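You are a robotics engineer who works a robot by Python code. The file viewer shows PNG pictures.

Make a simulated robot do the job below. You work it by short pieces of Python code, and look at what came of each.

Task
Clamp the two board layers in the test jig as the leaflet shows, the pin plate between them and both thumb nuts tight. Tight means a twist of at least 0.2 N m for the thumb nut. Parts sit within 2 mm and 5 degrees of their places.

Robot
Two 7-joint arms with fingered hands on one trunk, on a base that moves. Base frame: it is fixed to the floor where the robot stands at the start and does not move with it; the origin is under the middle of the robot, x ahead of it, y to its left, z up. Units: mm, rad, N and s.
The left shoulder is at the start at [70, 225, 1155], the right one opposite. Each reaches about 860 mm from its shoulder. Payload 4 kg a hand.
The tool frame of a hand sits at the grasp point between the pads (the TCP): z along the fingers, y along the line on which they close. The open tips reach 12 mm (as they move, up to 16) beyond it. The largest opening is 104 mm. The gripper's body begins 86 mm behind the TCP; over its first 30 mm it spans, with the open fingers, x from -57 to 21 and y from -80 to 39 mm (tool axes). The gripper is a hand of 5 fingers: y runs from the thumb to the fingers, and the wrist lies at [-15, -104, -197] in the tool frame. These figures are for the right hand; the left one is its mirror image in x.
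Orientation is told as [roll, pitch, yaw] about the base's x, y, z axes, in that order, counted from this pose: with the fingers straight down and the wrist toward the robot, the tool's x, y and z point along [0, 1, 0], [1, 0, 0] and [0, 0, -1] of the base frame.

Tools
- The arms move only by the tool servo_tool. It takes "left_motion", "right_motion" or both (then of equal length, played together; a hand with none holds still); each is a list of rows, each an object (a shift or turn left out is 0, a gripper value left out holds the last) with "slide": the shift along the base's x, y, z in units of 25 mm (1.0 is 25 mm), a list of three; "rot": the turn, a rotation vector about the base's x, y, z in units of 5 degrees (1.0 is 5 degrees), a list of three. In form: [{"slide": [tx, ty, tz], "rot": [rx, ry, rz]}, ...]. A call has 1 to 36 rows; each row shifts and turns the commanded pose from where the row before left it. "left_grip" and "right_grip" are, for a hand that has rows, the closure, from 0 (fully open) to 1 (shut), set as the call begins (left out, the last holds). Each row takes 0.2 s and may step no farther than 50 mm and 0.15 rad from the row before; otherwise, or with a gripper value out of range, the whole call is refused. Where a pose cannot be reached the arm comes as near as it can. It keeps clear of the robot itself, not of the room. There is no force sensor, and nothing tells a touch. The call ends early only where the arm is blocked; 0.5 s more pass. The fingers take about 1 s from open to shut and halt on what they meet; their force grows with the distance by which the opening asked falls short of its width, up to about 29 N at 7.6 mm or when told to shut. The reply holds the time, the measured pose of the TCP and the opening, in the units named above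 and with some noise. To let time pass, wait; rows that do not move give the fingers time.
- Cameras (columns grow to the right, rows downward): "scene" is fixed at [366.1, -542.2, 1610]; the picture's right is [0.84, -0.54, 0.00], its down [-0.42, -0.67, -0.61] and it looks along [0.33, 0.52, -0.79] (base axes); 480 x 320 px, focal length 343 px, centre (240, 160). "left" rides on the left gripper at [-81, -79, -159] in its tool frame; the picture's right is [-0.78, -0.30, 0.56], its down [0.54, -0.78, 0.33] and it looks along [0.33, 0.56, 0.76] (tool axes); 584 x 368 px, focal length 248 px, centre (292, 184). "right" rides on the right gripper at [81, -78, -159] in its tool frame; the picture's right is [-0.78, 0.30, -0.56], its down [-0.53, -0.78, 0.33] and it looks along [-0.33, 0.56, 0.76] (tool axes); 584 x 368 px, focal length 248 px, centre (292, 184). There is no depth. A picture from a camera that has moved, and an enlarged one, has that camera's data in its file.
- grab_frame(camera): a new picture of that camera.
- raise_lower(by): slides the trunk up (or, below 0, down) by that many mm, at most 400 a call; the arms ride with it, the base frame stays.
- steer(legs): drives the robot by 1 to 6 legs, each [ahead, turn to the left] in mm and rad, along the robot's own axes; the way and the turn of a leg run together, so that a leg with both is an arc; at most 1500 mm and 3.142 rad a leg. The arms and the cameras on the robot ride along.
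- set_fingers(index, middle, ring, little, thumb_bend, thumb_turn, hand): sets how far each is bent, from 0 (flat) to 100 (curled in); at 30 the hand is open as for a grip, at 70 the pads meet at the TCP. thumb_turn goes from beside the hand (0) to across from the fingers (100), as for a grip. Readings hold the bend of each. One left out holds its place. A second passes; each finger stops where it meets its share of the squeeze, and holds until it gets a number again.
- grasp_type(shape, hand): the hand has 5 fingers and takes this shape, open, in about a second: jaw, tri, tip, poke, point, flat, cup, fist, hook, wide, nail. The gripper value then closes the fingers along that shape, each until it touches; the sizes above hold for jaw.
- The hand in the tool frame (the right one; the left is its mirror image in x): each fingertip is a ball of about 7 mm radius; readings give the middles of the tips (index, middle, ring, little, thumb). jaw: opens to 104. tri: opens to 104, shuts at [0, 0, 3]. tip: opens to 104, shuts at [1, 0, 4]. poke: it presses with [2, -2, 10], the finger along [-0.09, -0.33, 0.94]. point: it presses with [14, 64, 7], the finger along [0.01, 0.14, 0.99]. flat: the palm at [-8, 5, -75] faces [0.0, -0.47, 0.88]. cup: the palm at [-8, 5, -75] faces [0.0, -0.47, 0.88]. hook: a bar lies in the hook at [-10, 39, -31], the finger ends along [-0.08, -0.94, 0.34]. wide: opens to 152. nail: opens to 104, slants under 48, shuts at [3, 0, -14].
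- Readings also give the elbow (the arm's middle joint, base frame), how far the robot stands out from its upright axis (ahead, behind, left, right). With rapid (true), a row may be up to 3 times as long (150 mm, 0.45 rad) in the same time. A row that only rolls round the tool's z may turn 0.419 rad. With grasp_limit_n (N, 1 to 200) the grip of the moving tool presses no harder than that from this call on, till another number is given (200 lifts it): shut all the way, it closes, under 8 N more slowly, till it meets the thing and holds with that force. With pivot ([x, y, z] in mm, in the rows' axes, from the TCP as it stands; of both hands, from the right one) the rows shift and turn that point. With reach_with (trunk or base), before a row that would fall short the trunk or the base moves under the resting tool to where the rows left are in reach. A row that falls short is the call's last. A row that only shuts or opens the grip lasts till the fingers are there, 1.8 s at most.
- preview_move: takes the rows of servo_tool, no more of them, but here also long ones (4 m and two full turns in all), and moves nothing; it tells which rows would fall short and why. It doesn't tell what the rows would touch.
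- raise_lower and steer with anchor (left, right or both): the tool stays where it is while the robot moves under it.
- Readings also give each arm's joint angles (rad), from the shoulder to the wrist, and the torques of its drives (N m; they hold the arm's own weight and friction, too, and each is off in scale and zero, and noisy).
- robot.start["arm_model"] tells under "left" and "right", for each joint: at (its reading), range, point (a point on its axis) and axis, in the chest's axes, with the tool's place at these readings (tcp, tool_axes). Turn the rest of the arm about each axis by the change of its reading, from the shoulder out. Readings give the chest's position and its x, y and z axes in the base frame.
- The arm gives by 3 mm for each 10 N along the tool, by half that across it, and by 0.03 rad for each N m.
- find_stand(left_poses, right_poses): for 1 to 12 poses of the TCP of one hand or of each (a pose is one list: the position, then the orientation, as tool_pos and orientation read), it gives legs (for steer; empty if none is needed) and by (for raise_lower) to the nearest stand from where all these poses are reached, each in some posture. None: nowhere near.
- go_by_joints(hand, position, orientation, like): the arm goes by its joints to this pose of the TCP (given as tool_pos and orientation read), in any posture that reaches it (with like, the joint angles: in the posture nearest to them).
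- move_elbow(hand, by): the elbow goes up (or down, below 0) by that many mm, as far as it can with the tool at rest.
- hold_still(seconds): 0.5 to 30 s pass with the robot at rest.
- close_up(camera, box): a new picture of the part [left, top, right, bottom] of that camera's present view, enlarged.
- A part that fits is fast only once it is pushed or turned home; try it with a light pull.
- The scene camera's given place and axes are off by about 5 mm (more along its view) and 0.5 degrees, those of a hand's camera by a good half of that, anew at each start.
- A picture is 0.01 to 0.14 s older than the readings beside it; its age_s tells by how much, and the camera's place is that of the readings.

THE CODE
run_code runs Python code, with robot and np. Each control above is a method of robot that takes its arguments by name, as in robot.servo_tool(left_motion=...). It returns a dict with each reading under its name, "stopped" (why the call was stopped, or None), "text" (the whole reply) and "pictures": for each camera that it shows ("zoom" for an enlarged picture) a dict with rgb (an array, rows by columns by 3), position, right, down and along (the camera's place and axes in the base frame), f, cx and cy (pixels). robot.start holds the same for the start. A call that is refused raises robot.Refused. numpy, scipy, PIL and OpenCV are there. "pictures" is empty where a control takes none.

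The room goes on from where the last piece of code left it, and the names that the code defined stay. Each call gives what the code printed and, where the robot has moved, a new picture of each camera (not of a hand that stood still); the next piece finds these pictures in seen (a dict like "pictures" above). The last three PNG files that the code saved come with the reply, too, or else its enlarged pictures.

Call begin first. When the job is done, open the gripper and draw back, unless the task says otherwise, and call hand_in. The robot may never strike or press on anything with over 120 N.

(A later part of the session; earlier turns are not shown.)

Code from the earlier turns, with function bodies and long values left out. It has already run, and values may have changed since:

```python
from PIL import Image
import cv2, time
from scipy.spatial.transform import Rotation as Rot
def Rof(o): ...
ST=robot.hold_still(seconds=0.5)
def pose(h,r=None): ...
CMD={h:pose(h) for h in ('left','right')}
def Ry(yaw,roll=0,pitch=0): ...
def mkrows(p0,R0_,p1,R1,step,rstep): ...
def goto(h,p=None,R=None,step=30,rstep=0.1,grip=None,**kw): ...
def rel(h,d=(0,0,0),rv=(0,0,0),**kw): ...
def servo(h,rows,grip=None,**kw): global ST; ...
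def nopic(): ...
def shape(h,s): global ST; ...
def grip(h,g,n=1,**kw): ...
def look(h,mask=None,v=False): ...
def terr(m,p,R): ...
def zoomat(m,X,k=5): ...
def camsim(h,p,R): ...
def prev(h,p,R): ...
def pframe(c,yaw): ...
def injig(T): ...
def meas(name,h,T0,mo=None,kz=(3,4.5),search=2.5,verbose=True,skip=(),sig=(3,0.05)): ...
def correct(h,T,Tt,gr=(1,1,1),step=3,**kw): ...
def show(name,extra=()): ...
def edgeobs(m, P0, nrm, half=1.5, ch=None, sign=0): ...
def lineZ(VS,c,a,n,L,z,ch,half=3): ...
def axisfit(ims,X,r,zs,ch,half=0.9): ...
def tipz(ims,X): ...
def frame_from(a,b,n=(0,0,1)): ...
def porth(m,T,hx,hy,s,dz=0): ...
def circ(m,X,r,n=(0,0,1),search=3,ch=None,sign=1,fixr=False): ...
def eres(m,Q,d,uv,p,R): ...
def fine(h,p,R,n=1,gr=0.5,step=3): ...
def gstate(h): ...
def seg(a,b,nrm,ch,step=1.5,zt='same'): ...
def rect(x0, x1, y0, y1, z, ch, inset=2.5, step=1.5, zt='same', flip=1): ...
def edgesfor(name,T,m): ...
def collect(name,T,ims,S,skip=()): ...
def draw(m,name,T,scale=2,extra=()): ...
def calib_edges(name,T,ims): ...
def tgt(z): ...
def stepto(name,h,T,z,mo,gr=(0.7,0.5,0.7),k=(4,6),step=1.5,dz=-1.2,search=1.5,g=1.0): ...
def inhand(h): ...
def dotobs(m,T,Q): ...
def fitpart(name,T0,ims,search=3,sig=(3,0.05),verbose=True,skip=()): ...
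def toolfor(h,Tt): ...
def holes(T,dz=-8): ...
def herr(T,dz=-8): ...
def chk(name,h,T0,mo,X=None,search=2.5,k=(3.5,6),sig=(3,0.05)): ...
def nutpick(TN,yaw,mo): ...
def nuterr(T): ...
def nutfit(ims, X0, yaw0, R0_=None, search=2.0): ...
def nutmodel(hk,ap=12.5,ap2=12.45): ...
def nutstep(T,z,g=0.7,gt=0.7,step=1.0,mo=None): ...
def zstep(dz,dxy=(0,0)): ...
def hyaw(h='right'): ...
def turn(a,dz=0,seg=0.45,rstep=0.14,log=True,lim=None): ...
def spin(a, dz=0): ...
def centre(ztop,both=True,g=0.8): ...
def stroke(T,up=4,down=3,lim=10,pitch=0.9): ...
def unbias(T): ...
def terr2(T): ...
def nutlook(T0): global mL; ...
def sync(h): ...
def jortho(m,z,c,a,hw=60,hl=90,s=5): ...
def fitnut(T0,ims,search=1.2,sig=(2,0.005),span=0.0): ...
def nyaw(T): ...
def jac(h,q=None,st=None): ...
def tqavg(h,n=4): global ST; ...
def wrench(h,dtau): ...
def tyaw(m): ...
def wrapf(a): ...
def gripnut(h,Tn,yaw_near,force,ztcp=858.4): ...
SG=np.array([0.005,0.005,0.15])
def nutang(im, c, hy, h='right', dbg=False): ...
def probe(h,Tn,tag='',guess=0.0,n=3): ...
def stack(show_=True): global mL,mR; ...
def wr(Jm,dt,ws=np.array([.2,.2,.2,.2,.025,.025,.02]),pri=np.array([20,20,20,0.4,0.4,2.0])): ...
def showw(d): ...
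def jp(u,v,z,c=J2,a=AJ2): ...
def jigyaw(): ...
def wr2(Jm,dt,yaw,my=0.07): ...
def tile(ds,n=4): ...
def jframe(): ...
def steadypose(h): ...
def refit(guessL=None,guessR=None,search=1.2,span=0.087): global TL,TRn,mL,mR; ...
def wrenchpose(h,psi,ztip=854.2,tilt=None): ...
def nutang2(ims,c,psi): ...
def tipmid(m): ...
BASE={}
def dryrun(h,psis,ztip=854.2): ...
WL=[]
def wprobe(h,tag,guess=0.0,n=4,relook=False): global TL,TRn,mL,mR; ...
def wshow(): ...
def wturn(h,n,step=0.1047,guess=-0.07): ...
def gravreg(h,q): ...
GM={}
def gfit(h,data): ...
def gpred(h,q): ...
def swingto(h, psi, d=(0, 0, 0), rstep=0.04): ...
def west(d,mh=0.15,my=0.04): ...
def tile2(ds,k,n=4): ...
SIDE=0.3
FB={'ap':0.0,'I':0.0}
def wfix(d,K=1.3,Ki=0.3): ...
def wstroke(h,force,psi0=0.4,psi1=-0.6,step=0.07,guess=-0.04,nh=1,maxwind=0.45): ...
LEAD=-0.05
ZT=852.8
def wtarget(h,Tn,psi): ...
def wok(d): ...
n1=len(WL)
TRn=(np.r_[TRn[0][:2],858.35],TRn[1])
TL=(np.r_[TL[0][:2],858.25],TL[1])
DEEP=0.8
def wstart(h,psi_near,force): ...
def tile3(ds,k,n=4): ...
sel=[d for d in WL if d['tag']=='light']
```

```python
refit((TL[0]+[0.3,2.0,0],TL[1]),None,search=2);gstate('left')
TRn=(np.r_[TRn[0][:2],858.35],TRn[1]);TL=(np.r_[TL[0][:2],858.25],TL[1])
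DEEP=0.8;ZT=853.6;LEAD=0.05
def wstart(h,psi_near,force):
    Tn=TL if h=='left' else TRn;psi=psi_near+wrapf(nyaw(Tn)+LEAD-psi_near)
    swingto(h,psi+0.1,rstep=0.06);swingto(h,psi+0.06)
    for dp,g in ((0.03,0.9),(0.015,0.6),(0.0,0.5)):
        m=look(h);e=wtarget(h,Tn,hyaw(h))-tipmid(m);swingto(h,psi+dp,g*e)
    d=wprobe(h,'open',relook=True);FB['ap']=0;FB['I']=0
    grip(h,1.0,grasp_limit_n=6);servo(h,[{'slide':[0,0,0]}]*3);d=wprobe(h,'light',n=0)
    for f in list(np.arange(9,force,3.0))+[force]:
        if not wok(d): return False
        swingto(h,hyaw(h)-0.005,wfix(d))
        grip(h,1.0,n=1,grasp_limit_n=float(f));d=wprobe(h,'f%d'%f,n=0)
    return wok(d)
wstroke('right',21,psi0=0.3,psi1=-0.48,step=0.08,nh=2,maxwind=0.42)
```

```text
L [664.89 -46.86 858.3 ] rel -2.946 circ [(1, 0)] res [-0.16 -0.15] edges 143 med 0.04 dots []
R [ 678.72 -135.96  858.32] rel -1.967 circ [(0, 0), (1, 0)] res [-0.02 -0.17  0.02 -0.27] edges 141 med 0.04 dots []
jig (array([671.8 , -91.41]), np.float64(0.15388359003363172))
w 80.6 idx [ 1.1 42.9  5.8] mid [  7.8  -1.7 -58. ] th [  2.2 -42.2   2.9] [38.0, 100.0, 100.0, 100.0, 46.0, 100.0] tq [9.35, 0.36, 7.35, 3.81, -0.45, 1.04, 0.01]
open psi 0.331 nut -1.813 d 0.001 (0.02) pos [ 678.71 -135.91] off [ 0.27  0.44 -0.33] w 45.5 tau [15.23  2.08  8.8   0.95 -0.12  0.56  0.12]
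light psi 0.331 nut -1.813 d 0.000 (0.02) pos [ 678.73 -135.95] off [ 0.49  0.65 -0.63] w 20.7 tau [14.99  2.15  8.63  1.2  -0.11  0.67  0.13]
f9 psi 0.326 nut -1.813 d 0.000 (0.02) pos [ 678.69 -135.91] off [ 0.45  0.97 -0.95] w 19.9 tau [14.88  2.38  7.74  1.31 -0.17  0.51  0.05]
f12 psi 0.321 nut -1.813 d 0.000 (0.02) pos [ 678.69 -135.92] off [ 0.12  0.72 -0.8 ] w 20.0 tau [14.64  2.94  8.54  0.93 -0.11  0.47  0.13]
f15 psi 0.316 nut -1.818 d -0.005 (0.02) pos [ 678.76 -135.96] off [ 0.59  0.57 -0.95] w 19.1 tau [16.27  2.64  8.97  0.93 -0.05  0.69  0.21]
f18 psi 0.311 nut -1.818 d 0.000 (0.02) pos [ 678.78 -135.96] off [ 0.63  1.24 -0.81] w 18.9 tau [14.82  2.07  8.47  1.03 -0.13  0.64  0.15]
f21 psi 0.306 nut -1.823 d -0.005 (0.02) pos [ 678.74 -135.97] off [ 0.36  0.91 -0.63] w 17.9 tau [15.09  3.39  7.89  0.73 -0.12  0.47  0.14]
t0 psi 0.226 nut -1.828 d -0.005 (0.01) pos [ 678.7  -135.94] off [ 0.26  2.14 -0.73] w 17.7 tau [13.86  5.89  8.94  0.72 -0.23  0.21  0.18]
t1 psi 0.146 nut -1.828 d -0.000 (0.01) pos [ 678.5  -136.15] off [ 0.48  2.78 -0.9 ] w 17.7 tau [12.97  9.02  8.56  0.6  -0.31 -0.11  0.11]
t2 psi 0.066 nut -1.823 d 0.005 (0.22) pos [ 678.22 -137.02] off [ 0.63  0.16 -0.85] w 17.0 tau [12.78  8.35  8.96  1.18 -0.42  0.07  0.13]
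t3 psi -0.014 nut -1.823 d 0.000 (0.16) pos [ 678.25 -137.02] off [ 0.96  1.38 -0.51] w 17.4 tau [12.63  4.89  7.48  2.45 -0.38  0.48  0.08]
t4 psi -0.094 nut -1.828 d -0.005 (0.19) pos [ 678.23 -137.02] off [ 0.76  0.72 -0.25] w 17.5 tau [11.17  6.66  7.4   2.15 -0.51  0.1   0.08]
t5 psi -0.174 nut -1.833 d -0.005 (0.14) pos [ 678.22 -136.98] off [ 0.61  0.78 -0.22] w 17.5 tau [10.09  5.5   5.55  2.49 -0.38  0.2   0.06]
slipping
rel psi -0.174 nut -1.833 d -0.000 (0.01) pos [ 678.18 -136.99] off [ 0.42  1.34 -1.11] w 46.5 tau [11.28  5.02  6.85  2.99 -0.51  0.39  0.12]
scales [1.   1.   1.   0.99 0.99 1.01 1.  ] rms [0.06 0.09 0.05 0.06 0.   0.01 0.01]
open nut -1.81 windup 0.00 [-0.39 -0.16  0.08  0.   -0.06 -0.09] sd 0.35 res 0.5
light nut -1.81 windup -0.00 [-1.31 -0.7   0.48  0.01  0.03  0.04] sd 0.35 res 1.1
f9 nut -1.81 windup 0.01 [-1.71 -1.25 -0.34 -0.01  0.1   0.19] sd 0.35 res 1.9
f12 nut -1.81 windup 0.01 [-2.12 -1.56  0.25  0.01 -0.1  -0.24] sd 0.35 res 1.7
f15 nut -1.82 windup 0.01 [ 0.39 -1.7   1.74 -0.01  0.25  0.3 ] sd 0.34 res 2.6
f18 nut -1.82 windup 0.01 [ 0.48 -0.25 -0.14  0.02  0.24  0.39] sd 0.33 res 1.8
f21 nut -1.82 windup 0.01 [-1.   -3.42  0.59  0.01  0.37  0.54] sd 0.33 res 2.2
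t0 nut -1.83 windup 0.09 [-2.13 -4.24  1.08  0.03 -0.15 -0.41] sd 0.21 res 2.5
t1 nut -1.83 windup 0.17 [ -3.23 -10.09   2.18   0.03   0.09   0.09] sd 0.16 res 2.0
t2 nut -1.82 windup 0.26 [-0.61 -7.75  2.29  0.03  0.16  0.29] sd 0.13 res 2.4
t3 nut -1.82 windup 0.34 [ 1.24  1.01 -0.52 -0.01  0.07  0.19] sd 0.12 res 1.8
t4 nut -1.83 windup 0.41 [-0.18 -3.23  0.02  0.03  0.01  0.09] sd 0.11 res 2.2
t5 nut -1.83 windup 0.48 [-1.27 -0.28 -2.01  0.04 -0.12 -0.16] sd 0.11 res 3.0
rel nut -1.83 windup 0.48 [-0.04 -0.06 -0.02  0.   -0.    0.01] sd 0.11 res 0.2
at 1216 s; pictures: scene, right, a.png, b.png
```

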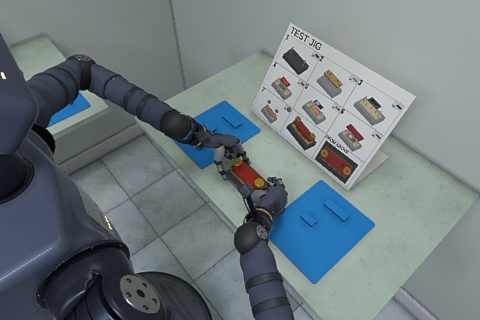

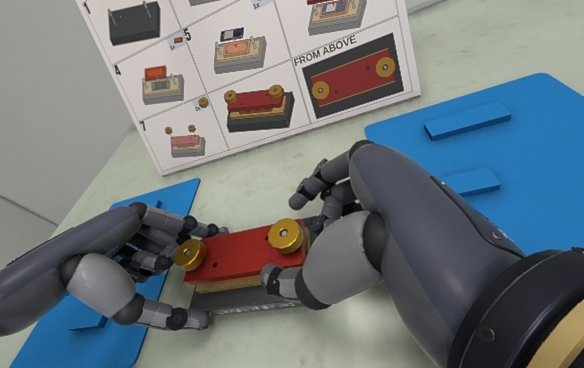

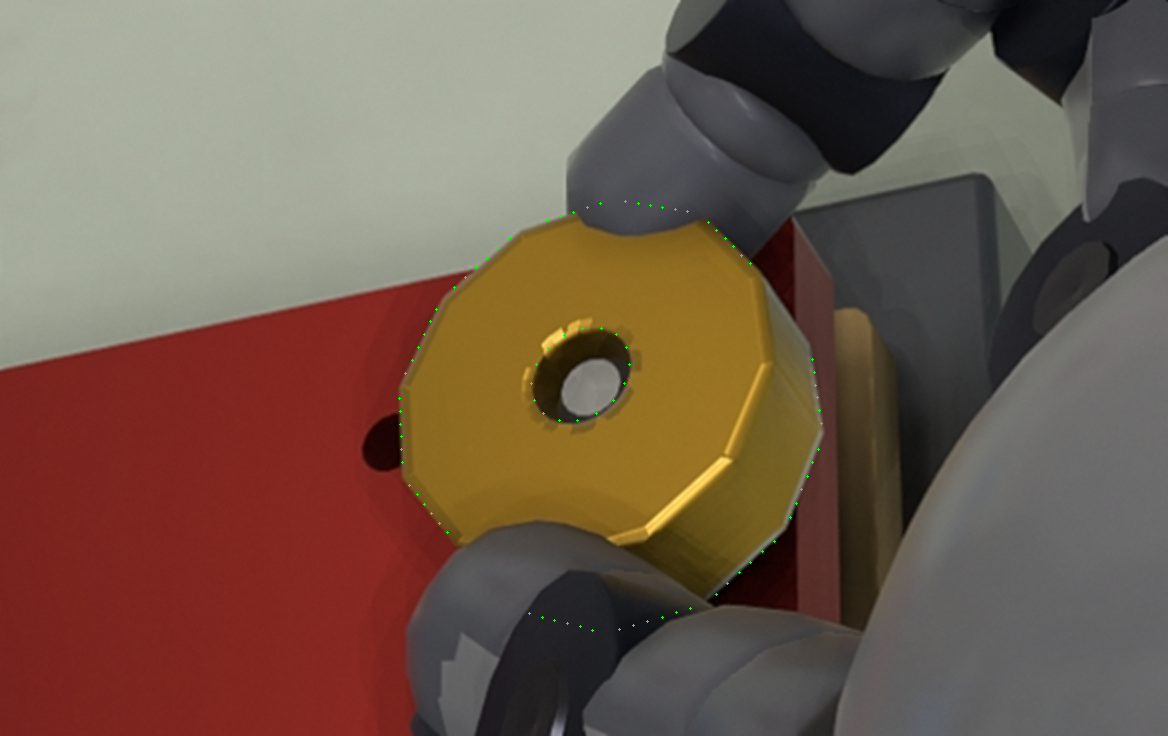

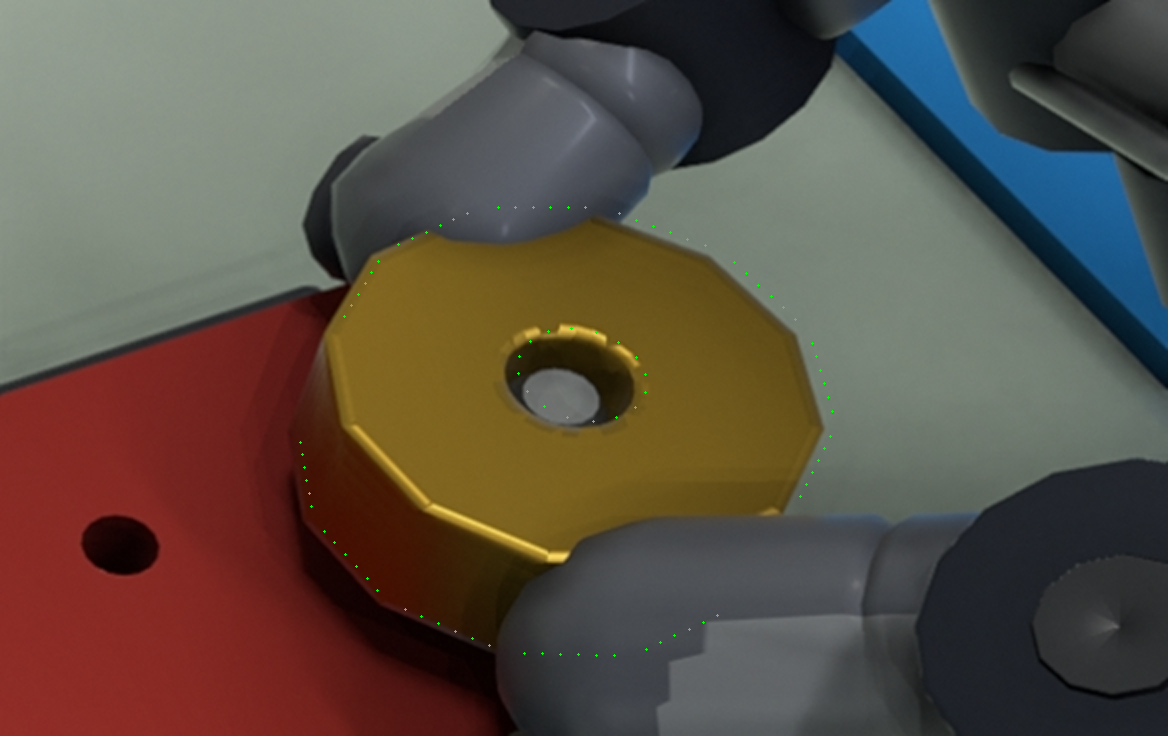

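```python
swingto('right',0.14,rstep=0.06)
refit();sync('right')
TRn=(np.r_[TRn[0][:2],858.35],TRn[1]);TL=(np.r_[TL[0][:2],858.25],TL[1])
rel('right',-45*CMD['right'][1][:,2]+[0,0,25],step=10)
c=TRn[0]
Rv=Ry(1.3);Pv=c+[0,-15,60]
r=robot.preview_move(right_motion=mkrows(*CMD['right'],c+[0,-50,70],Rof([0.52,0,1.0]),40,0.14)+mkrows(c+[0,-50,70],Rof([0.52,0,1.0]),Pv,Rv,40,0.14));print(r['text'][:100])
assert 'every row is in reach' in r['text']
goto('right',c+[0,-50,70],Rof([0.52,0,1.0]),step=15,rstep=0.09)
goto('right',Pv,Rv,step=15,rstep=0.09)
shape('right','tri');grip('right',0.64,grasp_limit_n=20);gstate('right')
goto('right',c+[0,0,25],Ry(1.9),step=10,rstep=0.1)
m=look('right');sync('right')
fine('right',c+[0,0,10],Ry(1.9),step=4)
fine('right',c,Ry(1.9),step=3)
VB={'right':[],'left':[]}
def vdry(h,yaws):
    goto(h,None,Ry(yaws[0]+0.05),rstep=0.12)
    for y in yaws:
        goto(h,None,Ry(y),rstep=0.05);tau=tqavg(h,6);VB[h].append(dict(tau=tau,q=np.array(ST[h+'_joint angles']),cy=y));print('%.2f'%y,tau,pose(h)[0])
vdry('right',np.arange(2.2,1.15,-0.15))
r=gfit('right',BASE['right']+[d for d in WL if d['h']=='right' and d['tag']=='open']+VB['right']);print(r[-8:])
nopic()
```

```text
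L [665.49 -47.79 858.19] rel -2.946 circ [(1, 0)] res [-0.14 -0.1 ] edges 144 med 0.03 dots []
R [ 678.34 -137.05  858.25] rel -1.972 circ [(0, 0), (1, 0)] res [-0.03 -0.18  0.04 -0.25] edges 143 med 0.04 dots []
jig (array([671.91, -92.42]), np.float64(0.14303588150108948))
every row is in reach
right fingertips at the last pose, as now bent (base frame): [[687.0, -122.0, 
w 37.3 idx [ 8.4 25.3  4.6] mid [-9.3 24.6  4. ] th [  0.  -25.8   3.2] [56.0, 56.0, 95.0, 96.0, 56.0, 100.0] tq [17.58, -1.51, 6.08, -2.96, -0.01, -0.39, 0.18]
fine (33, 3, 0.24) remaining [0.15 0.79 0.81] [ 4.57 -2.72 -4.88]
fine (30, 4, 0.33) remaining [ 0.44  0.13 -0.07] [-2.42  2.27  3.75]
2.20 [20.6  -0.38  8.15 -1.73  0.34 -0.03  0.18] [ 678.2 -135.5  858.6]
2.05 [20.19 -0.51  8.21 -1.74  0.29 -0.09  0.17] [ 676.8 -135.6  857.9]
1.90 [19.86 -0.75  8.15 -1.83  0.23 -0.15  0.17] [ 678.7 -136.9  858.6]
1.75 [19.45 -0.96  7.95 -1.89  0.16 -0.21  0.16] [ 676.6 -136.9  858.4]
1.60 [18.99 -1.08  7.49 -2.06  0.09 -0.28  0.16] [ 678.1 -136.6  860.3]
1.45 [18.75 -0.83  6.82 -2.3   0.02 -0.34  0.17] [ 677.5 -135.3  858.9]
1.30 [18.53 -0.56  6.   -2.43 -0.05 -0.44  0.17] [ 678.3 -135.9  858.8]
STOPPED/SHORT right None [-0.68  0.35 -1.45] [-0.    0.01  0.11]
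['clock: 1260.2', 'right hand out of reach, approached as far as the arm can: row 2 (row 2: joint 3, 7 at its end (1 is at the shoulder); short by 2.0 mm and 0.052 rad)', "right joints allow a turn about the tool's z of: [0.0, -6.109]", 'trunk travel left (down, up): [-647.0, 293.0]', 'robot x, y, heading: [184.6, -164.2, 0.14]', 'stands out: [562.0, 270.0, 514.0, 396.0]', 'chest position: [181.4, -161.3, 1152.5]', 'chest axes: [[0.9902, 0.1399, 0.0002], [-0.1399, 0.9902, -0.0005], [-0.0003, 0.0005, 1.0]]']
1.15 [18.56 -0.69  5.98 -2.44 -0.06 -0.5   0.17] [ 677.7 -135.9  857.5]
scales [1.   0.97 1.01 0.93 1.01 0.99 1.01] rms [0.13 0.1  0.13 0.05 0.01 0.01 0.01]
[[ 0.24  0.06 -0.27  0.12  0.01 -0.01  0.01]
 [ 0.13  0.05 -0.18  0.1  -0.   -0.01  0.01]
 [ 0.08 -0.05 -0.12  0.05 -0.01 -0.01  0.  ]
 [-0.01 -0.14 -0.05  0.06 -0.01 -0.   -0.01]
 [-0.17 -0.17 -0.06  0.01 -0.01 -0.01 -0.  ]
 [-0.17  0.03 -0.01 -0.02  0.   -0.    0.  ]
 [-0.12  0.1  -0.07 -0.04  0.01  0.02  0.01]
 [-0.08 -0.03 -0.08 -0.05  0.01  0.01  0.  ]]
at 1263 s; pictures: scene, right, z.png
```

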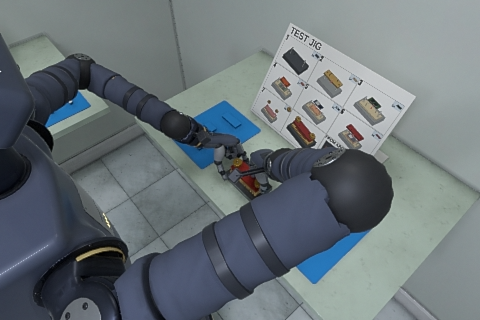

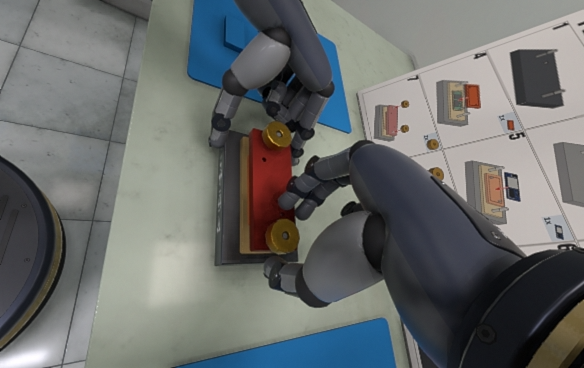

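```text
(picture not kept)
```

```python
VB['right']=VB['right'][:-1]
VL=[]
def vest(d,my=0.07):
    h=d['h'];dt=(d['tau']-gpred(h,d['q']))/GM[h][1];yaw=d['ty']
    ws=np.array([.5,.5,.5,.35,.04,.04,.025]);ey=np.array([np.cos(yaw),np.sin(yaw),0]);ex=np.array([-np.sin(yaw),np.cos(yaw),0])
    P=np.zeros((6,6));P[:3,:3]=np.eye(3)/20;P[3,3:]=ex/0.25;P[4,3:]=ey/my;P[5,5]=1/3.
    A=np.vstack([d['J']/ws[:,None],P]);w=np.linalg.lstsq(A,np.r_[dt/ws,np.zeros(6)],rcond=None)[0]
    Mz=w[5]+np.cross((d['tool']-d['p'])/1000,w[:3])[2]
    return np.array([w[:3]@ex,w[:3]@ey,w[2],w[3:]@ex,w[3:]@ey,Mz])
def vprobe(h,tag,guess=0.0,n=3):
    global TL,TRn
    Tn=TL if h=='left' else TRn;m=look(h);im=zoomat(m,Tn[0],6);y0=nyaw(Tn)
    Tq=fitnut((Tn[0],Rot.from_euler('z',y0+guess).as_matrix()),[im],sig=(0.7,SG),span=0.087,search=1.2)
    v=Tq[0]-im['position'];c=im['position']+v*(Tn[0][2]-im['position'][2])/v[2]
    ya=nutang(im,c,tyaw(m),h);y=y0+guess+wrapf(ya-y0-guess);Tq=(c,Rot.from_euler('z',y).as_matrix())
    if h=='left': TL=Tq
    else: TRn=Tq
    tau=tqavg(h,n);e=m['T'][0]-c;ps=tyaw(m)
    eh=np.array([e[:2]@[-np.sin(ps),np.cos(ps)],e[:2]@[np.cos(ps),np.sin(ps)],e[2]])
    d=dict(h=h,tag=tag,cy=hyaw(h),ty=ps,ny=y,tau=tau,J=jac(h)[0],p=c,tool=m['T'][0],w=ST[h+'_width'],tips=np.array(ST[h+'_fingertips']),im=im,eh=eh,q=np.array(ST[h+'_joint angles']),T=Tq)
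    VL.append(d)
    print('%s yaw %.2f nut %.3f d %.3f off %s w %.1f tipx %s wrench %s'%(tag,d['cy'],y,y-y0,eh,d['w'],d['tips'][[0,1,4],0],vest(d)))
    return d
VX=0.6
def vfix(d,K=1.0,Ki=0.3):
    s=1 if d['h']=='right' else -1;ps=d['ty'];x=d['eh'][0]-s*VX
    FB['I']-=Ki*x;new=float(np.clip(-K*x+FB['I'],-4,4));mv=new-FB['ap'];FB['ap']=new
    return np.r_[mv*np.array([-np.sin(ps),np.cos(ps)]),0]
def vok(d):
    ok=np.linalg.norm(d['eh'][:2])<2.8 and d['w']>9
    if not ok: print('halt')
    return ok
def vstroke(h,force,y0,y1,step=0.08,maxwind=0.6):
    Tn=TL if h=='left' else TRn;y=y0+wrapf(nyaw(Tn)-y0);s=1 if h=='right' else -1;n0=len(VL)
    goto(h,None,Ry(y+0.06),rstep=0.12)
    for dy,g in ((0.03,0.9),(0,0.6)):
        m=look(h);sync(h);e=Tn[0]+s*VX*np.array([-np.sin(y),np.cos(y),0])+[0,0,-0.4]-m['T'][0];goto(h,CMD[h][0]+g*e,Ry(y+dy),step=2,rstep=0.05)
    d=vprobe(h,'open');FB['ap']=0;FB['I']=0;VB[h].append(d)
    grip(h,1.0,grasp_limit_n=7);servo(h,[{'slide':[0,0,0]}]*3);d=vprobe(h,'light',n=1);ok=vok(d)
    for f in list(np.arange(12,force,5.0))+[force]:
        if not ok: break
        rel(h,vfix(d),[0,0,-0.005]);grip(h,1.0,n=1,grasp_limit_n=float(f));d=vprobe(h,'f%d'%f,n=1);ok=vok(d)
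    i=0
    while ok and hyaw(h)-step>y1:
        rel(h,vfix(d),[0,0,-step],rstep=0.04);d=vprobe(h,'t%d'%i,-0.02);i+=1;ok=vok(d)
        if d['ny']-VL[n0]['ny']-d['ty']+VL[n0]['ty']>maxwind: print('slipping');break
    Image.fromarray(draw(VL[-1]['im'],'nut',VL[-1]['T'])).save('a.png')
    grip(h,0.64);vprobe(h,'rel')
vstroke('right',20,2.3,1.5)
```

```text
open yaw 2.36 nut -1.828 d 0.002 off [-0.61 -0.41 -0.59] w 37.2 tipx [ 8.4 -9.3  0.4] wrench [ 0.01  0.06  0.12  0.03 -0.01 -0.02]
light yaw 2.36 nut -1.828 d -0.000 off [-0.44 -0.07 -0.17] w 16.1 tipx [ 8.6 -7.9  0.8] wrench [-0.12 -0.91 -0.44 -0.07 -0.01 -0.01]
f12 yaw 2.35 nut -1.823 d 0.005 off [ 0.51 -0.23 -0.37] w 17.2 tipx [ 9.4 -8.6  0.8] wrench [ 2.   -0.85  0.09 -0.12 -0.01 -0.06]
f17 yaw 2.35 nut -1.823 d 0.000 off [ 0.09 -0.02 -0.66] w 16.6 tipx [ 9.8 -9.3 -0.1] wrench [ 0.89  0.94  0.15  0.1   0.   -0.01]
f20 yaw 2.34 nut -1.823 d 0.000 off [-0.11 -0.32 -0.56] w 15.4 tipx [ 9.  -9.9 -0.7] wrench [ 1.77 -1.11 -0.43 -0.12 -0.02 -0.05]
t0 yaw 2.26 nut -1.828 d -0.005 off [ 0.91 -0.45 -0.63] w 15.6 tipx [  8.6 -10.   -1. ] wrench [ 1.65  0.57 -0.52 -0.   -0.   -0.04]
t1 yaw 2.18 nut -1.828 d -0.000 off [ 0.78 -0.66 -0.74] w 14.7 tipx [ 8.5 -8.6 -0.9] wrench [-1.7  -0.32  1.59  0.1   0.   -0.09]
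t2 yaw 2.10 nut -1.836 d -0.009 off [ 0.67 -0.48 -0.69] w 14.3 tipx [ 9.5 -8.7 -1.4] wrench [-2.44 -0.27  1.09  0.07 -0.   -0.15]
t3 yaw 2.02 nut -1.901 d -0.065 off [ 1.18 -0.36 -0.58] w 14.4 tipx [ 9.5 -8.5 -0.2] wrench [-2.53 -0.23  1.57  0.06 -0.   -0.2 ]
t4 yaw 1.94 nut -1.981 d -0.080 off [ 1.2  -0.36 -0.52] w 14.9 tipx [ 8.7 -8.3  2.4] wrench [-2.32  0.18  1.34  0.1  -0.   -0.18]
t5 yaw 1.86 nut -2.046 d -0.065 off [ 1.32 -0.35 -0.61] w 14.9 tipx [ 8.7 -8.6  1.1] wrench [-3.43 -1.36  2.25 -0.03 -0.01 -0.19]
t6 yaw 1.78 nut -2.116 d -0.070 off [ 1.41 -0.2  -0.77] w 14.3 tipx [10.2 -8.1 -0.2] wrench [-3.84  0.33  2.24  0.1   0.   -0.15]
t7 yaw 1.70 nut -2.121 d -0.005 off [ 1.69 -0.57 -0.61] w 14.3 tipx [ 8.7 -7.6 -0.9] wrench [-3.87  0.8   3.59  0.19  0.   -0.19]
t8 yaw 1.62 nut -2.256 d -0.135 off [ 1.03 -0.32 -0.7 ] w 15.4 tipx [ 8.7 -9.   1.8] wrench [-3.65  0.89  2.64  0.12  0.   -0.19]
t9 yaw 1.54 nut -2.296 d -0.040 off [ 1.34 -0.5  -0.99] w 15.7 tipx [ 8.7 -9.   0.5] wrench [-3.59  1.09  1.7   0.13  0.01 -0.23]
rel yaw 1.54 nut -2.276 d 0.020 off [-1.19  0.35 -0.57] w 38.6 tipx [ 8.  -9.4 -0.2] wrench [-0.02  0.01 -0.12  0.01 -0.   -0.01]
at 1301 s; pictures: scene, right, a.png
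```

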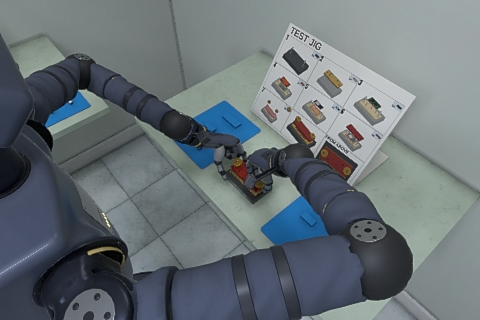

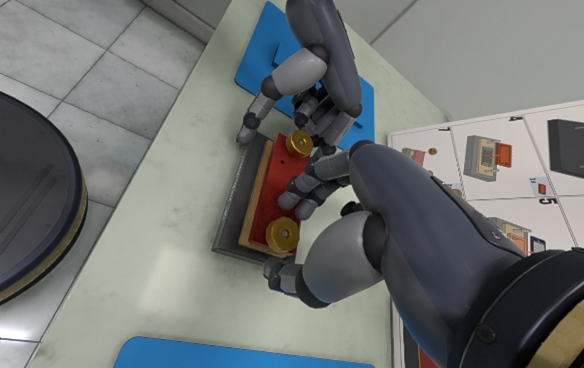

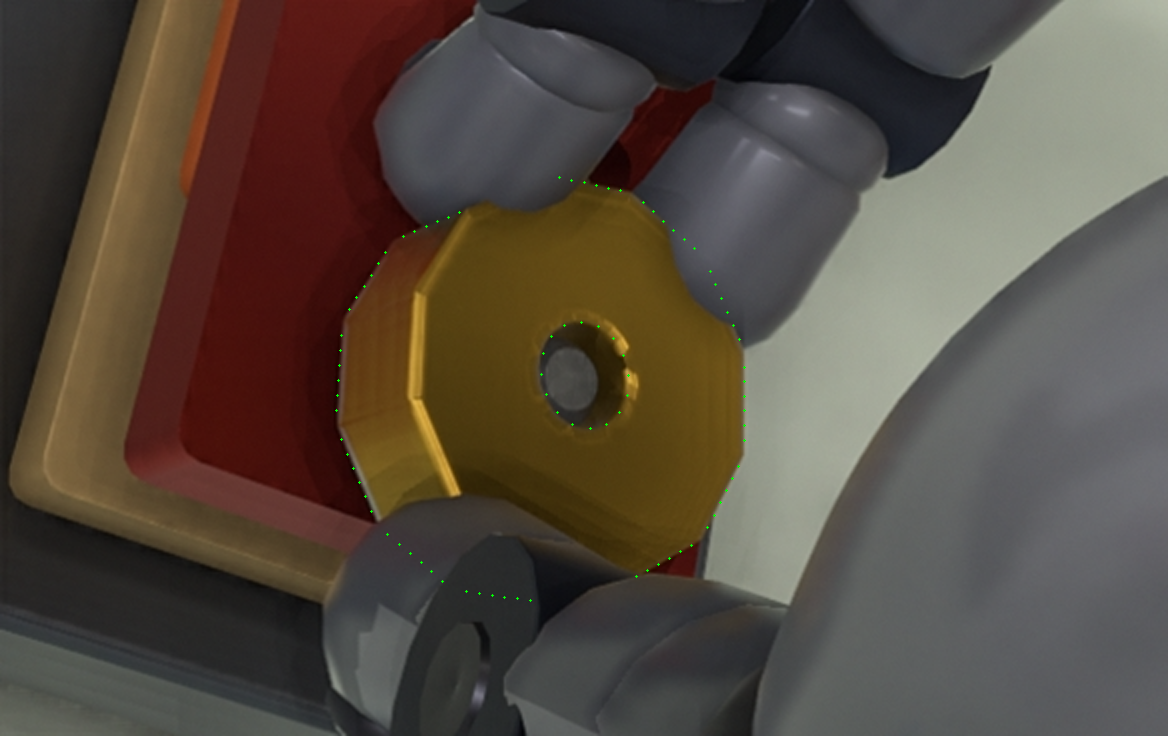

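```python
vstroke('right',25,2.4,1.45)
```

```text
open yaw 2.44 nut -2.276 d 0.000 off [ 0.54 -0.08 -0.59] w 38.6 tipx [ 8.  -9.4 -0.2] wrench [ 0.05 -0.14  0.12 -0.03 -0.01  0.  ]
light yaw 2.44 nut -2.281 d -0.005 off [ 0.61  0.25 -0.37] w 17.6 tipx [ 8.8 -9.4 -0.4] wrench [-0.11 -1.57 -0.02 -0.08 -0.01 -0.01]
f12 yaw 2.43 nut -2.276 d 0.005 off [ 0.38  0.48 -0.51] w 16.1 tipx [ 8.9 -7.9 -0.4] wrench [-0.1  -0.43  0.01  0.06 -0.   -0.01]
f17 yaw 2.43 nut -2.276 d 0.000 off [ 0.52  0.34 -0.25] w 16.1 tipx [ 8.9 -9.7 -0.1] wrench [-0.88 -1.33  0.6  -0.06 -0.01 -0.  ]
f22 yaw 2.42 nut -2.281 d -0.005 off [ 0.43  0.65 -0.62] w 15.5 tipx [ 8.9 -9.1 -0.1] wrench [-0.24  0.46 -1.84  0.    0.   -0.01]
f25 yaw 2.42 nut -2.276 d 0.005 off [ 0.22  0.41 -0.45] w 14.6 tipx [ 8.9 -7.9 -0.1] wrench [ 0.04 -0.94 -0.38 -0.06 -0.   -0.02]
t0 yaw 2.34 nut -2.281 d -0.005 off [ 0.6  -0.13 -0.47] w 12.7 tipx [ 9.7 -8.7 -0.8] wrench [-0.53  1.84  0.58  0.17  0.01 -0.08]
t1 yaw 2.26 nut -2.286 d -0.005 off [ 0.63  0.05 -0.33] w 13.9 tipx [ 6.9 -8.7 -1.1] wrench [ 0.31  0.44  0.03  0.07 -0.   -0.21]
t2 yaw 2.18 nut -2.296 d -0.010 off [-0.27  0.41 -0.41] w 13.9 tipx [ 6.9 -8.7 -1.1] wrench [ 1.94  0.21 -0.36  0.04 -0.01 -0.32]
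t3 yaw 2.10 nut -2.331 d -0.035 off [ 0.19  0.41 -0.46] w 14.0 tipx [  6.9 -10.4  -2.1] wrench [ 2.17  0.02 -0.38  0.04 -0.01 -0.34]
t4 yaw 2.02 nut -2.261 d 0.070 off [ 1.87  3.64 -1.63] w 0.0 tipx [13.4 -8.6 13.4] wrench [  0.48 -10.92   1.59  -0.61  -0.04  -0.11]
halt
rel yaw 2.02 nut -2.261 d -0.000 off [ 1.37 -0.79 -0.3 ] w 38.5 tipx [ 9.2 -9.2 -0.4] wrench [-0.03  0.32  0.04  0.07 -0.    0.  ]
at 1328 s; pictures: scene, right, a.png
```

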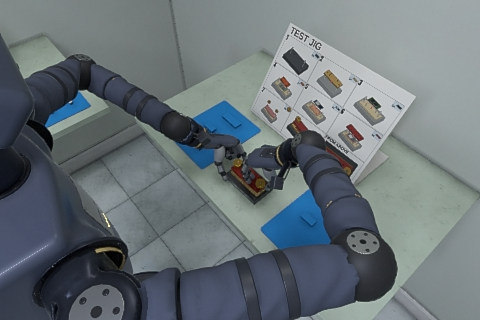

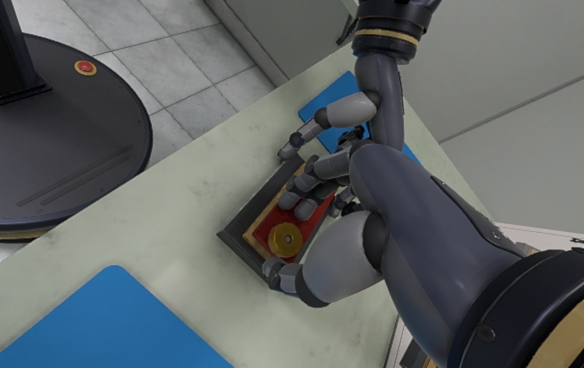

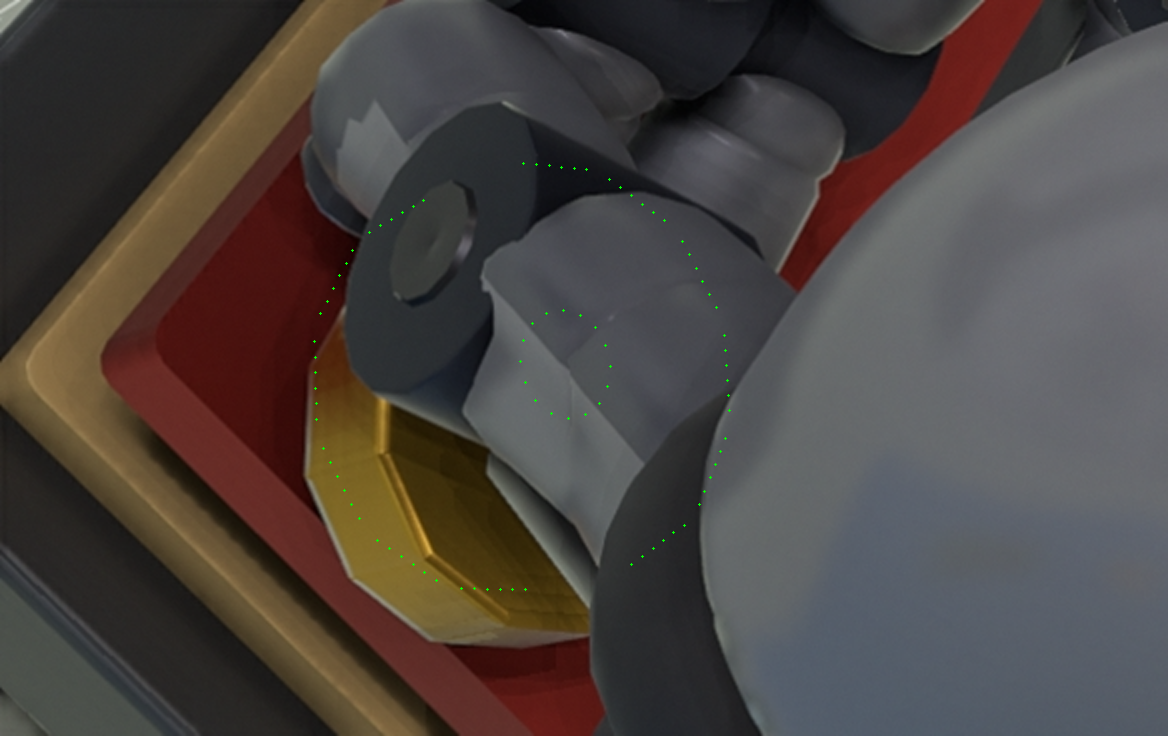

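```python
goto('right',None,Ry(1.45),rstep=0.1)
refit(search=2)
print(VL[-1]['p'],VL[-3]['p'])
Image.fromarray(tile([d for d in VL[-8:]])).save('a.png');gstate('left')
```

```text
L [665.13 -50.82 858.24] rel -2.947 circ [(1, 0)] res [-0.1  -0.09] edges 142 med 0.03 dots []
R [ 680.59 -139.41  858.3 ] rel -2.488 circ [(0, 0), (1, 0)] res [ 0.13 -0.23 -0.01 -0.08] edges 138 med 0.06 dots []
jig (array([672.86, -95.12]), np.float64(0.17278456267972886))
[ 678.16 -137.24  858.35] [ 678.75 -137.35  858.35]
w 81.0 idx [-1.5 42.3  6.1] mid [  7.8  -1.7 -58. ] th [ -1.4 -40.6   2.2] [38.0, 100.0, 100.0, 100.0, 46.0, 100.0] tq [8.97, 3.81, 6.72, 3.49, -0.33, 0.22, -0.33]
at 1330 s; pictures: scene, right, a.png
```

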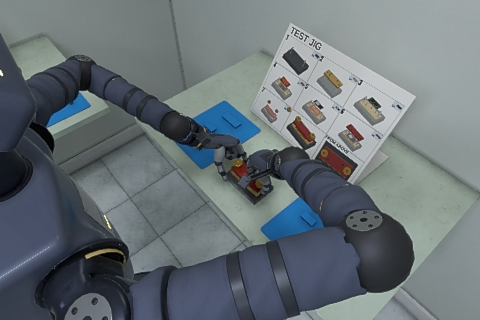

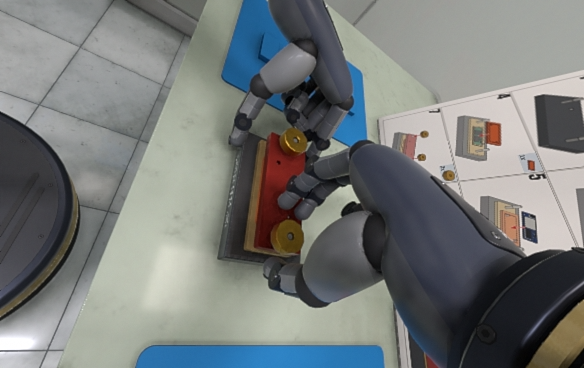

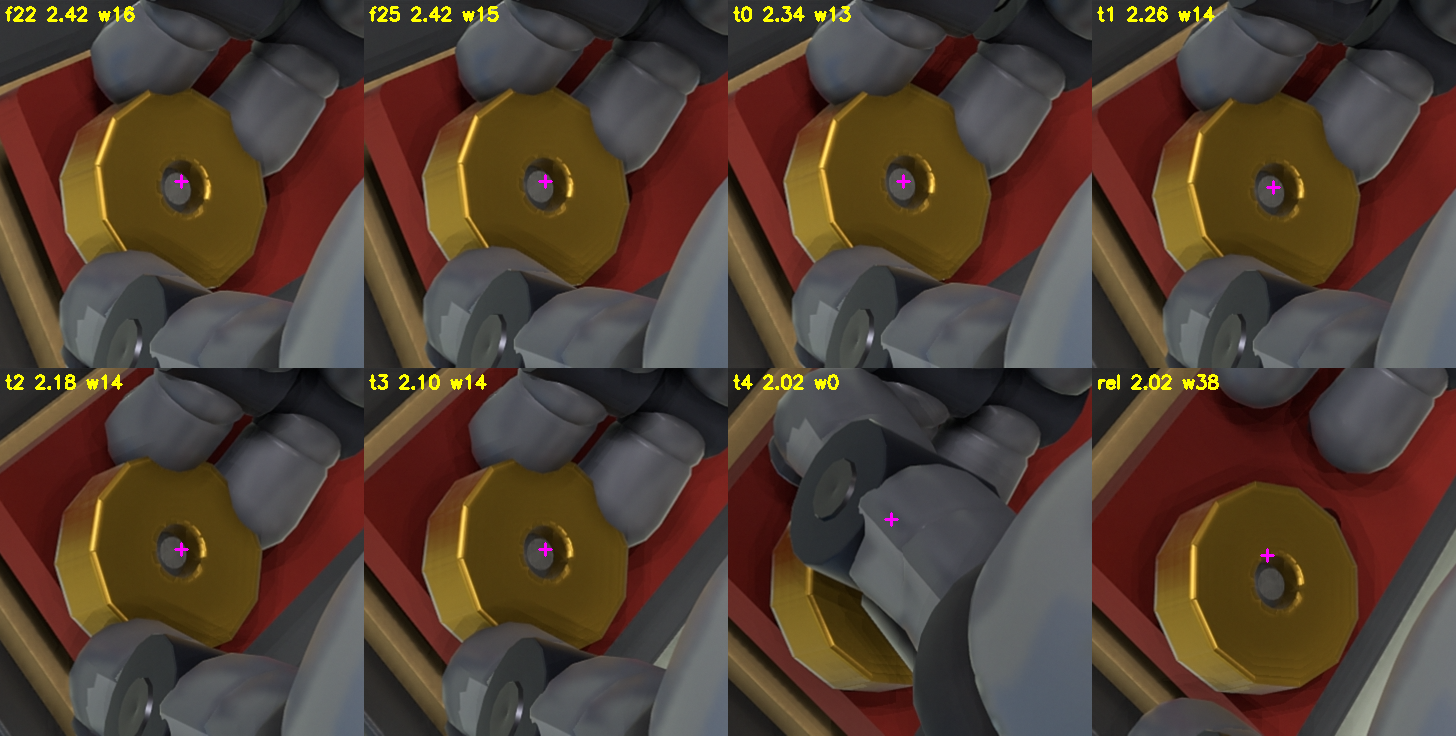

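```python
grip('left',0.12)
refit();P,R=steadypose('left');sync('left');fine('left',P,R,step=3)
grip('left',1.0,grasp_limit_n=24);servo('left',[{'slide':[0,0,0]}]*3);gstate('left')
refit()
TRn=(np.r_[TRn[0][:2],858.3],TRn[1]);TL=(np.r_[TL[0][:2],858.25],TL[1])
m=look('right');sync('right');goto('right',TRn[0]+[0,0,-0.4],None,step=2)
VX=0.9
vstroke('right',21,2.4,1.45,maxwind=0.5)
```

```text
L [665.19 -50.78 858.14] rel -2.951 circ [(0, 0), (1, 0)] res [ 0.22 -0.16 -0.09 -0.06] edges 142 med 0.05 dots []
R [ 680.83 -139.55  858.24] rel -2.503 circ [(0, 0), (1, 0)] res [ 0.26  0.01  0.04 -0.22] edges 142 med 0.03 dots []
jig (array([673.01, -95.17]), np.float64(0.17435633343570278))
fine (22, 34, 0.12) remaining [ 0.28  0.18 -0.12] [-3.68  1.24 17.28]
w 65.3 idx [-0.2 39.8  4.1] mid [  7.7  -2.5 -58.4] th [  0.6 -42.1   3. ] [44.0, 100.0, 100.0, 100.0, 45.0, 100.0] tq [10.72, 2.55, 8.57, 3.87, -0.68, 0.62, 0.01]
L [665.11 -50.83 858.28] rel -2.948 circ [(1, 0)] res [-0.09 -0.11] edges 139 med 0.03 dots []
R [ 680.82 -139.58  858.23] rel -2.502 circ [(0, 0), (1, 0)] res [ 0.21  0.02  0.05 -0.25] edges 142 med 0.02 dots []
jig (array([672.96, -95.21]), np.float64(0.17516985957027353))
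open yaw 2.39 nut -2.326 d 0.001 off [ 1.03  1.08 -0.17] w 38.5 tipx [ 9.2 -9.2 -0.4] wrench [-0.    0.22 -0.36  0.01 -0.   -0.01]
light yaw 2.39 nut -2.316 d 0.010 off [ 0.95  0.83 -0.76] w 18.9 tipx [ 9.  -8.9  0.3] wrench [ 0.02  0.57  0.17  0.   -0.   -0.02]
f12 yaw 2.38 nut -2.331 d -0.015 off [ 1.44  0.47 -0.87] w 18.0 tipx [ 8.8 -8.3  0.2] wrench [ 0.33  0.21 -0.49  0.    0.01  0.  ]
f17 yaw 2.38 nut -2.326 d 0.005 off [ 1.43  0.24 -0.3 ] w 17.3 tipx [ 9.  -8.3 -1.1] wrench [-0.48 -0.37  1.86  0.01 -0.01 -0.03]
f21 yaw 2.37 nut -2.321 d 0.005 off [ 1.07  0.02 -0.59] w 14.8 tipx [ 8.7 -8.3 -0.2] wrench [-2.05  0.72  3.3   0.2   0.01 -0.03]
t0 yaw 2.29 nut -2.331 d -0.010 off [ 1.26 -0.03 -0.64] w 14.3 tipx [10.3 -8.3 -0.8] wrench [-3.03  0.76  1.5   0.18  0.01 -0.06]
t1 yaw 2.21 nut -2.321 d 0.010 off [ 0.04  0.15 -0.31] w 13.9 tipx [10.  -8.  -0.1] wrench [ 0.56  0.01 -0.59 -0.01 -0.01 -0.16]
t2 yaw 2.13 nut -2.326 d -0.005 off [ 0.11  0.28 -0.39] w 15.0 tipx [ 9.1 -9.1 -2.3] wrench [ 2.77  0.6   0.36  0.11 -0.01 -0.26]
t3 yaw 2.05 nut -2.196 d 0.130 off [ 2.77  1.42 -0.94] w 14.4 tipx [  9.3 -10.6   5.2] wrench [-2.87 -2.13  2.53 -0.01 -0.02 -0.05]
halt
rel yaw 2.05 nut -2.326 d -0.130 off [ 0.84  0.8  -0.44] w 38.4 tipx [ 8.2 -9.1  0.3] wrench [ 0.01  0.05 -0.06  0.02 -0.   -0.01]
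at 1360 s; pictures: scene, right, left, a.png
```

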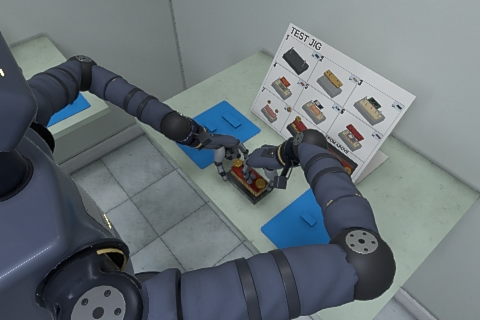

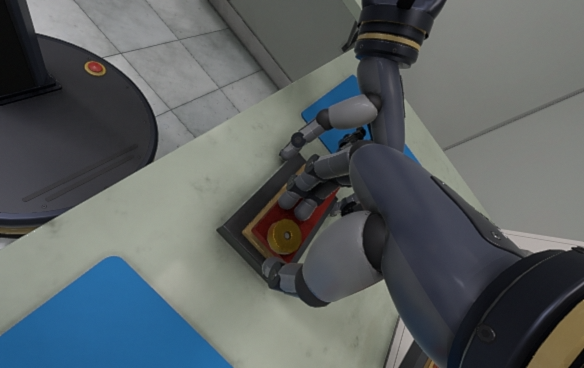

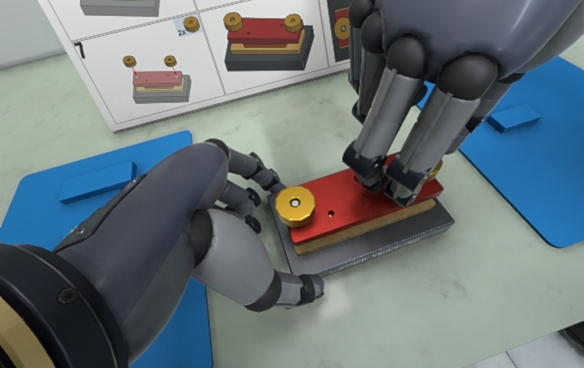

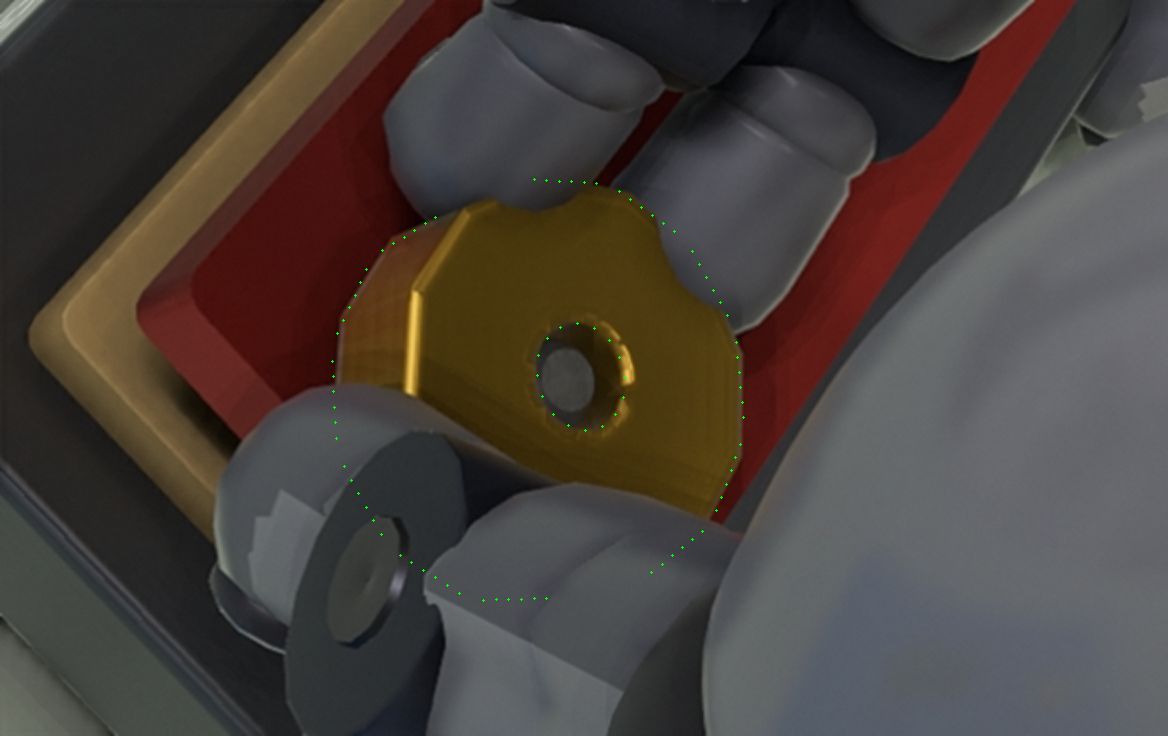

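```python
FXT=-2.0
def vfix(d):
    s=1 if d['h']=='right' else -1;ps=d['ty'];fx=vest(d)[0]
    tgt=FXT if d['tag'].startswith('t') else 0.0
    mv=float(np.clip(-0.3*(fx-tgt),-0.7,0.7))
    x=d['eh'][0]
    if abs(x)>1.8: mv=-0.8*np.sign(x)
    return np.r_[mv*np.array([-np.sin(ps),np.cos(ps)]),0]
VX=0.5
vstroke('right',26,2.4,1.45,step=0.06,maxwind=0.5)
```

```text
open yaw 2.39 nut -2.321 d 0.005 off [0.67 0.09 0.2 ] w 38.4 tipx [ 8.2 -9.1  0.3] wrench [-0.03  0.24 -0.03  0.04  0.   -0.01]
light yaw 2.39 nut -2.326 d -0.005 off [0.59 0.3  0.14] w 19.2 tipx [ 9.5 -7.7 -0.5] wrench [-0.09 -1.13  0.17 -0.1  -0.    0.01]
f12 yaw 2.38 nut -2.321 d 0.005 off [ 0.56 -0.48 -0.11] w 17.2 tipx [ 9.5 -9.   0.5] wrench [-0.65 -1.61  0.3  -0.03  0.    0.01]
f17 yaw 2.38 nut -2.331 d -0.010 off [ 0.4   0.07 -0.14] w 16.2 tipx [ 9.5 -9.   0.5] wrench [-0.91 -0.84  0.57  0.06  0.   -0.  ]
f22 yaw 2.37 nut -2.331 d -0.000 off [ 0.91  0.31 -0.02] w 14.3 tipx [ 9.1 -9.5 -0.6] wrench [ 0.34 -0.89  0.54  0.01  0.   -0.07]
f26 yaw 2.37 nut -2.321 d 0.010 off [0.15 0.22 0.03] w 13.1 tipx [10.1 -7.8 -0.2] wrench [ 1.71 -0.59  1.67  0.07 -0.   -0.11]
t0 yaw 2.31 nut -2.341 d -0.020 off [ 1.13 -0.86 -0.46] w 13.0 tipx [ 6.3 -9.1  0. ] wrench [ 1.56  1.1  -0.24  0.05 -0.   -0.13]
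t1 yaw 2.25 nut -2.331 d 0.010 off [-1.05  0.15  0.35] w 12.6 tipx [ 7.1 -9.1 -1.6] wrench [ 1.2  -2.33  1.74 -0.09 -0.02 -0.11]
t2 yaw 2.19 nut -2.336 d -0.005 off [-0.56  0.12  0.29] w 12.6 tipx [ 7.1 -9.1 -1.9] wrench [ 1.33 -0.66 -1.15 -0.06 -0.01 -0.1 ]
t3 yaw 2.13 nut -2.341 d -0.005 off [-1.13  0.27 -0.03] w 12.5 tipx [ 9.1 -9.6 -2. ] wrench [-0.05 -0.36 -0.56  0.03 -0.   -0.13]
t4 yaw 2.07 nut -2.351 d -0.010 off [-1.75  0.23  0.33] w 12.5 tipx [ 9.1 -9.4 -0.4] wrench [ 0.06  0.02  2.17  0.12  0.   -0.21]
t5 yaw 2.01 nut -2.356 d -0.005 off [-5.64 -0.34 -0.22] w 11.4 tipx [ 3.3 -9.4  3.7] wrench [ 3.64  0.74  1.71  0.18 -0.02 -0.22]
halt
rel yaw 2.01 nut -2.395 d -0.039 off [-5.36 -0.39  0.53] w 38.0 tipx [ 7.8 -9.2  0.2] wrench [ 0.    0.16 -0.09  0.02 -0.   -0.  ]
at 1389 s; pictures: scene, right, a.png
```

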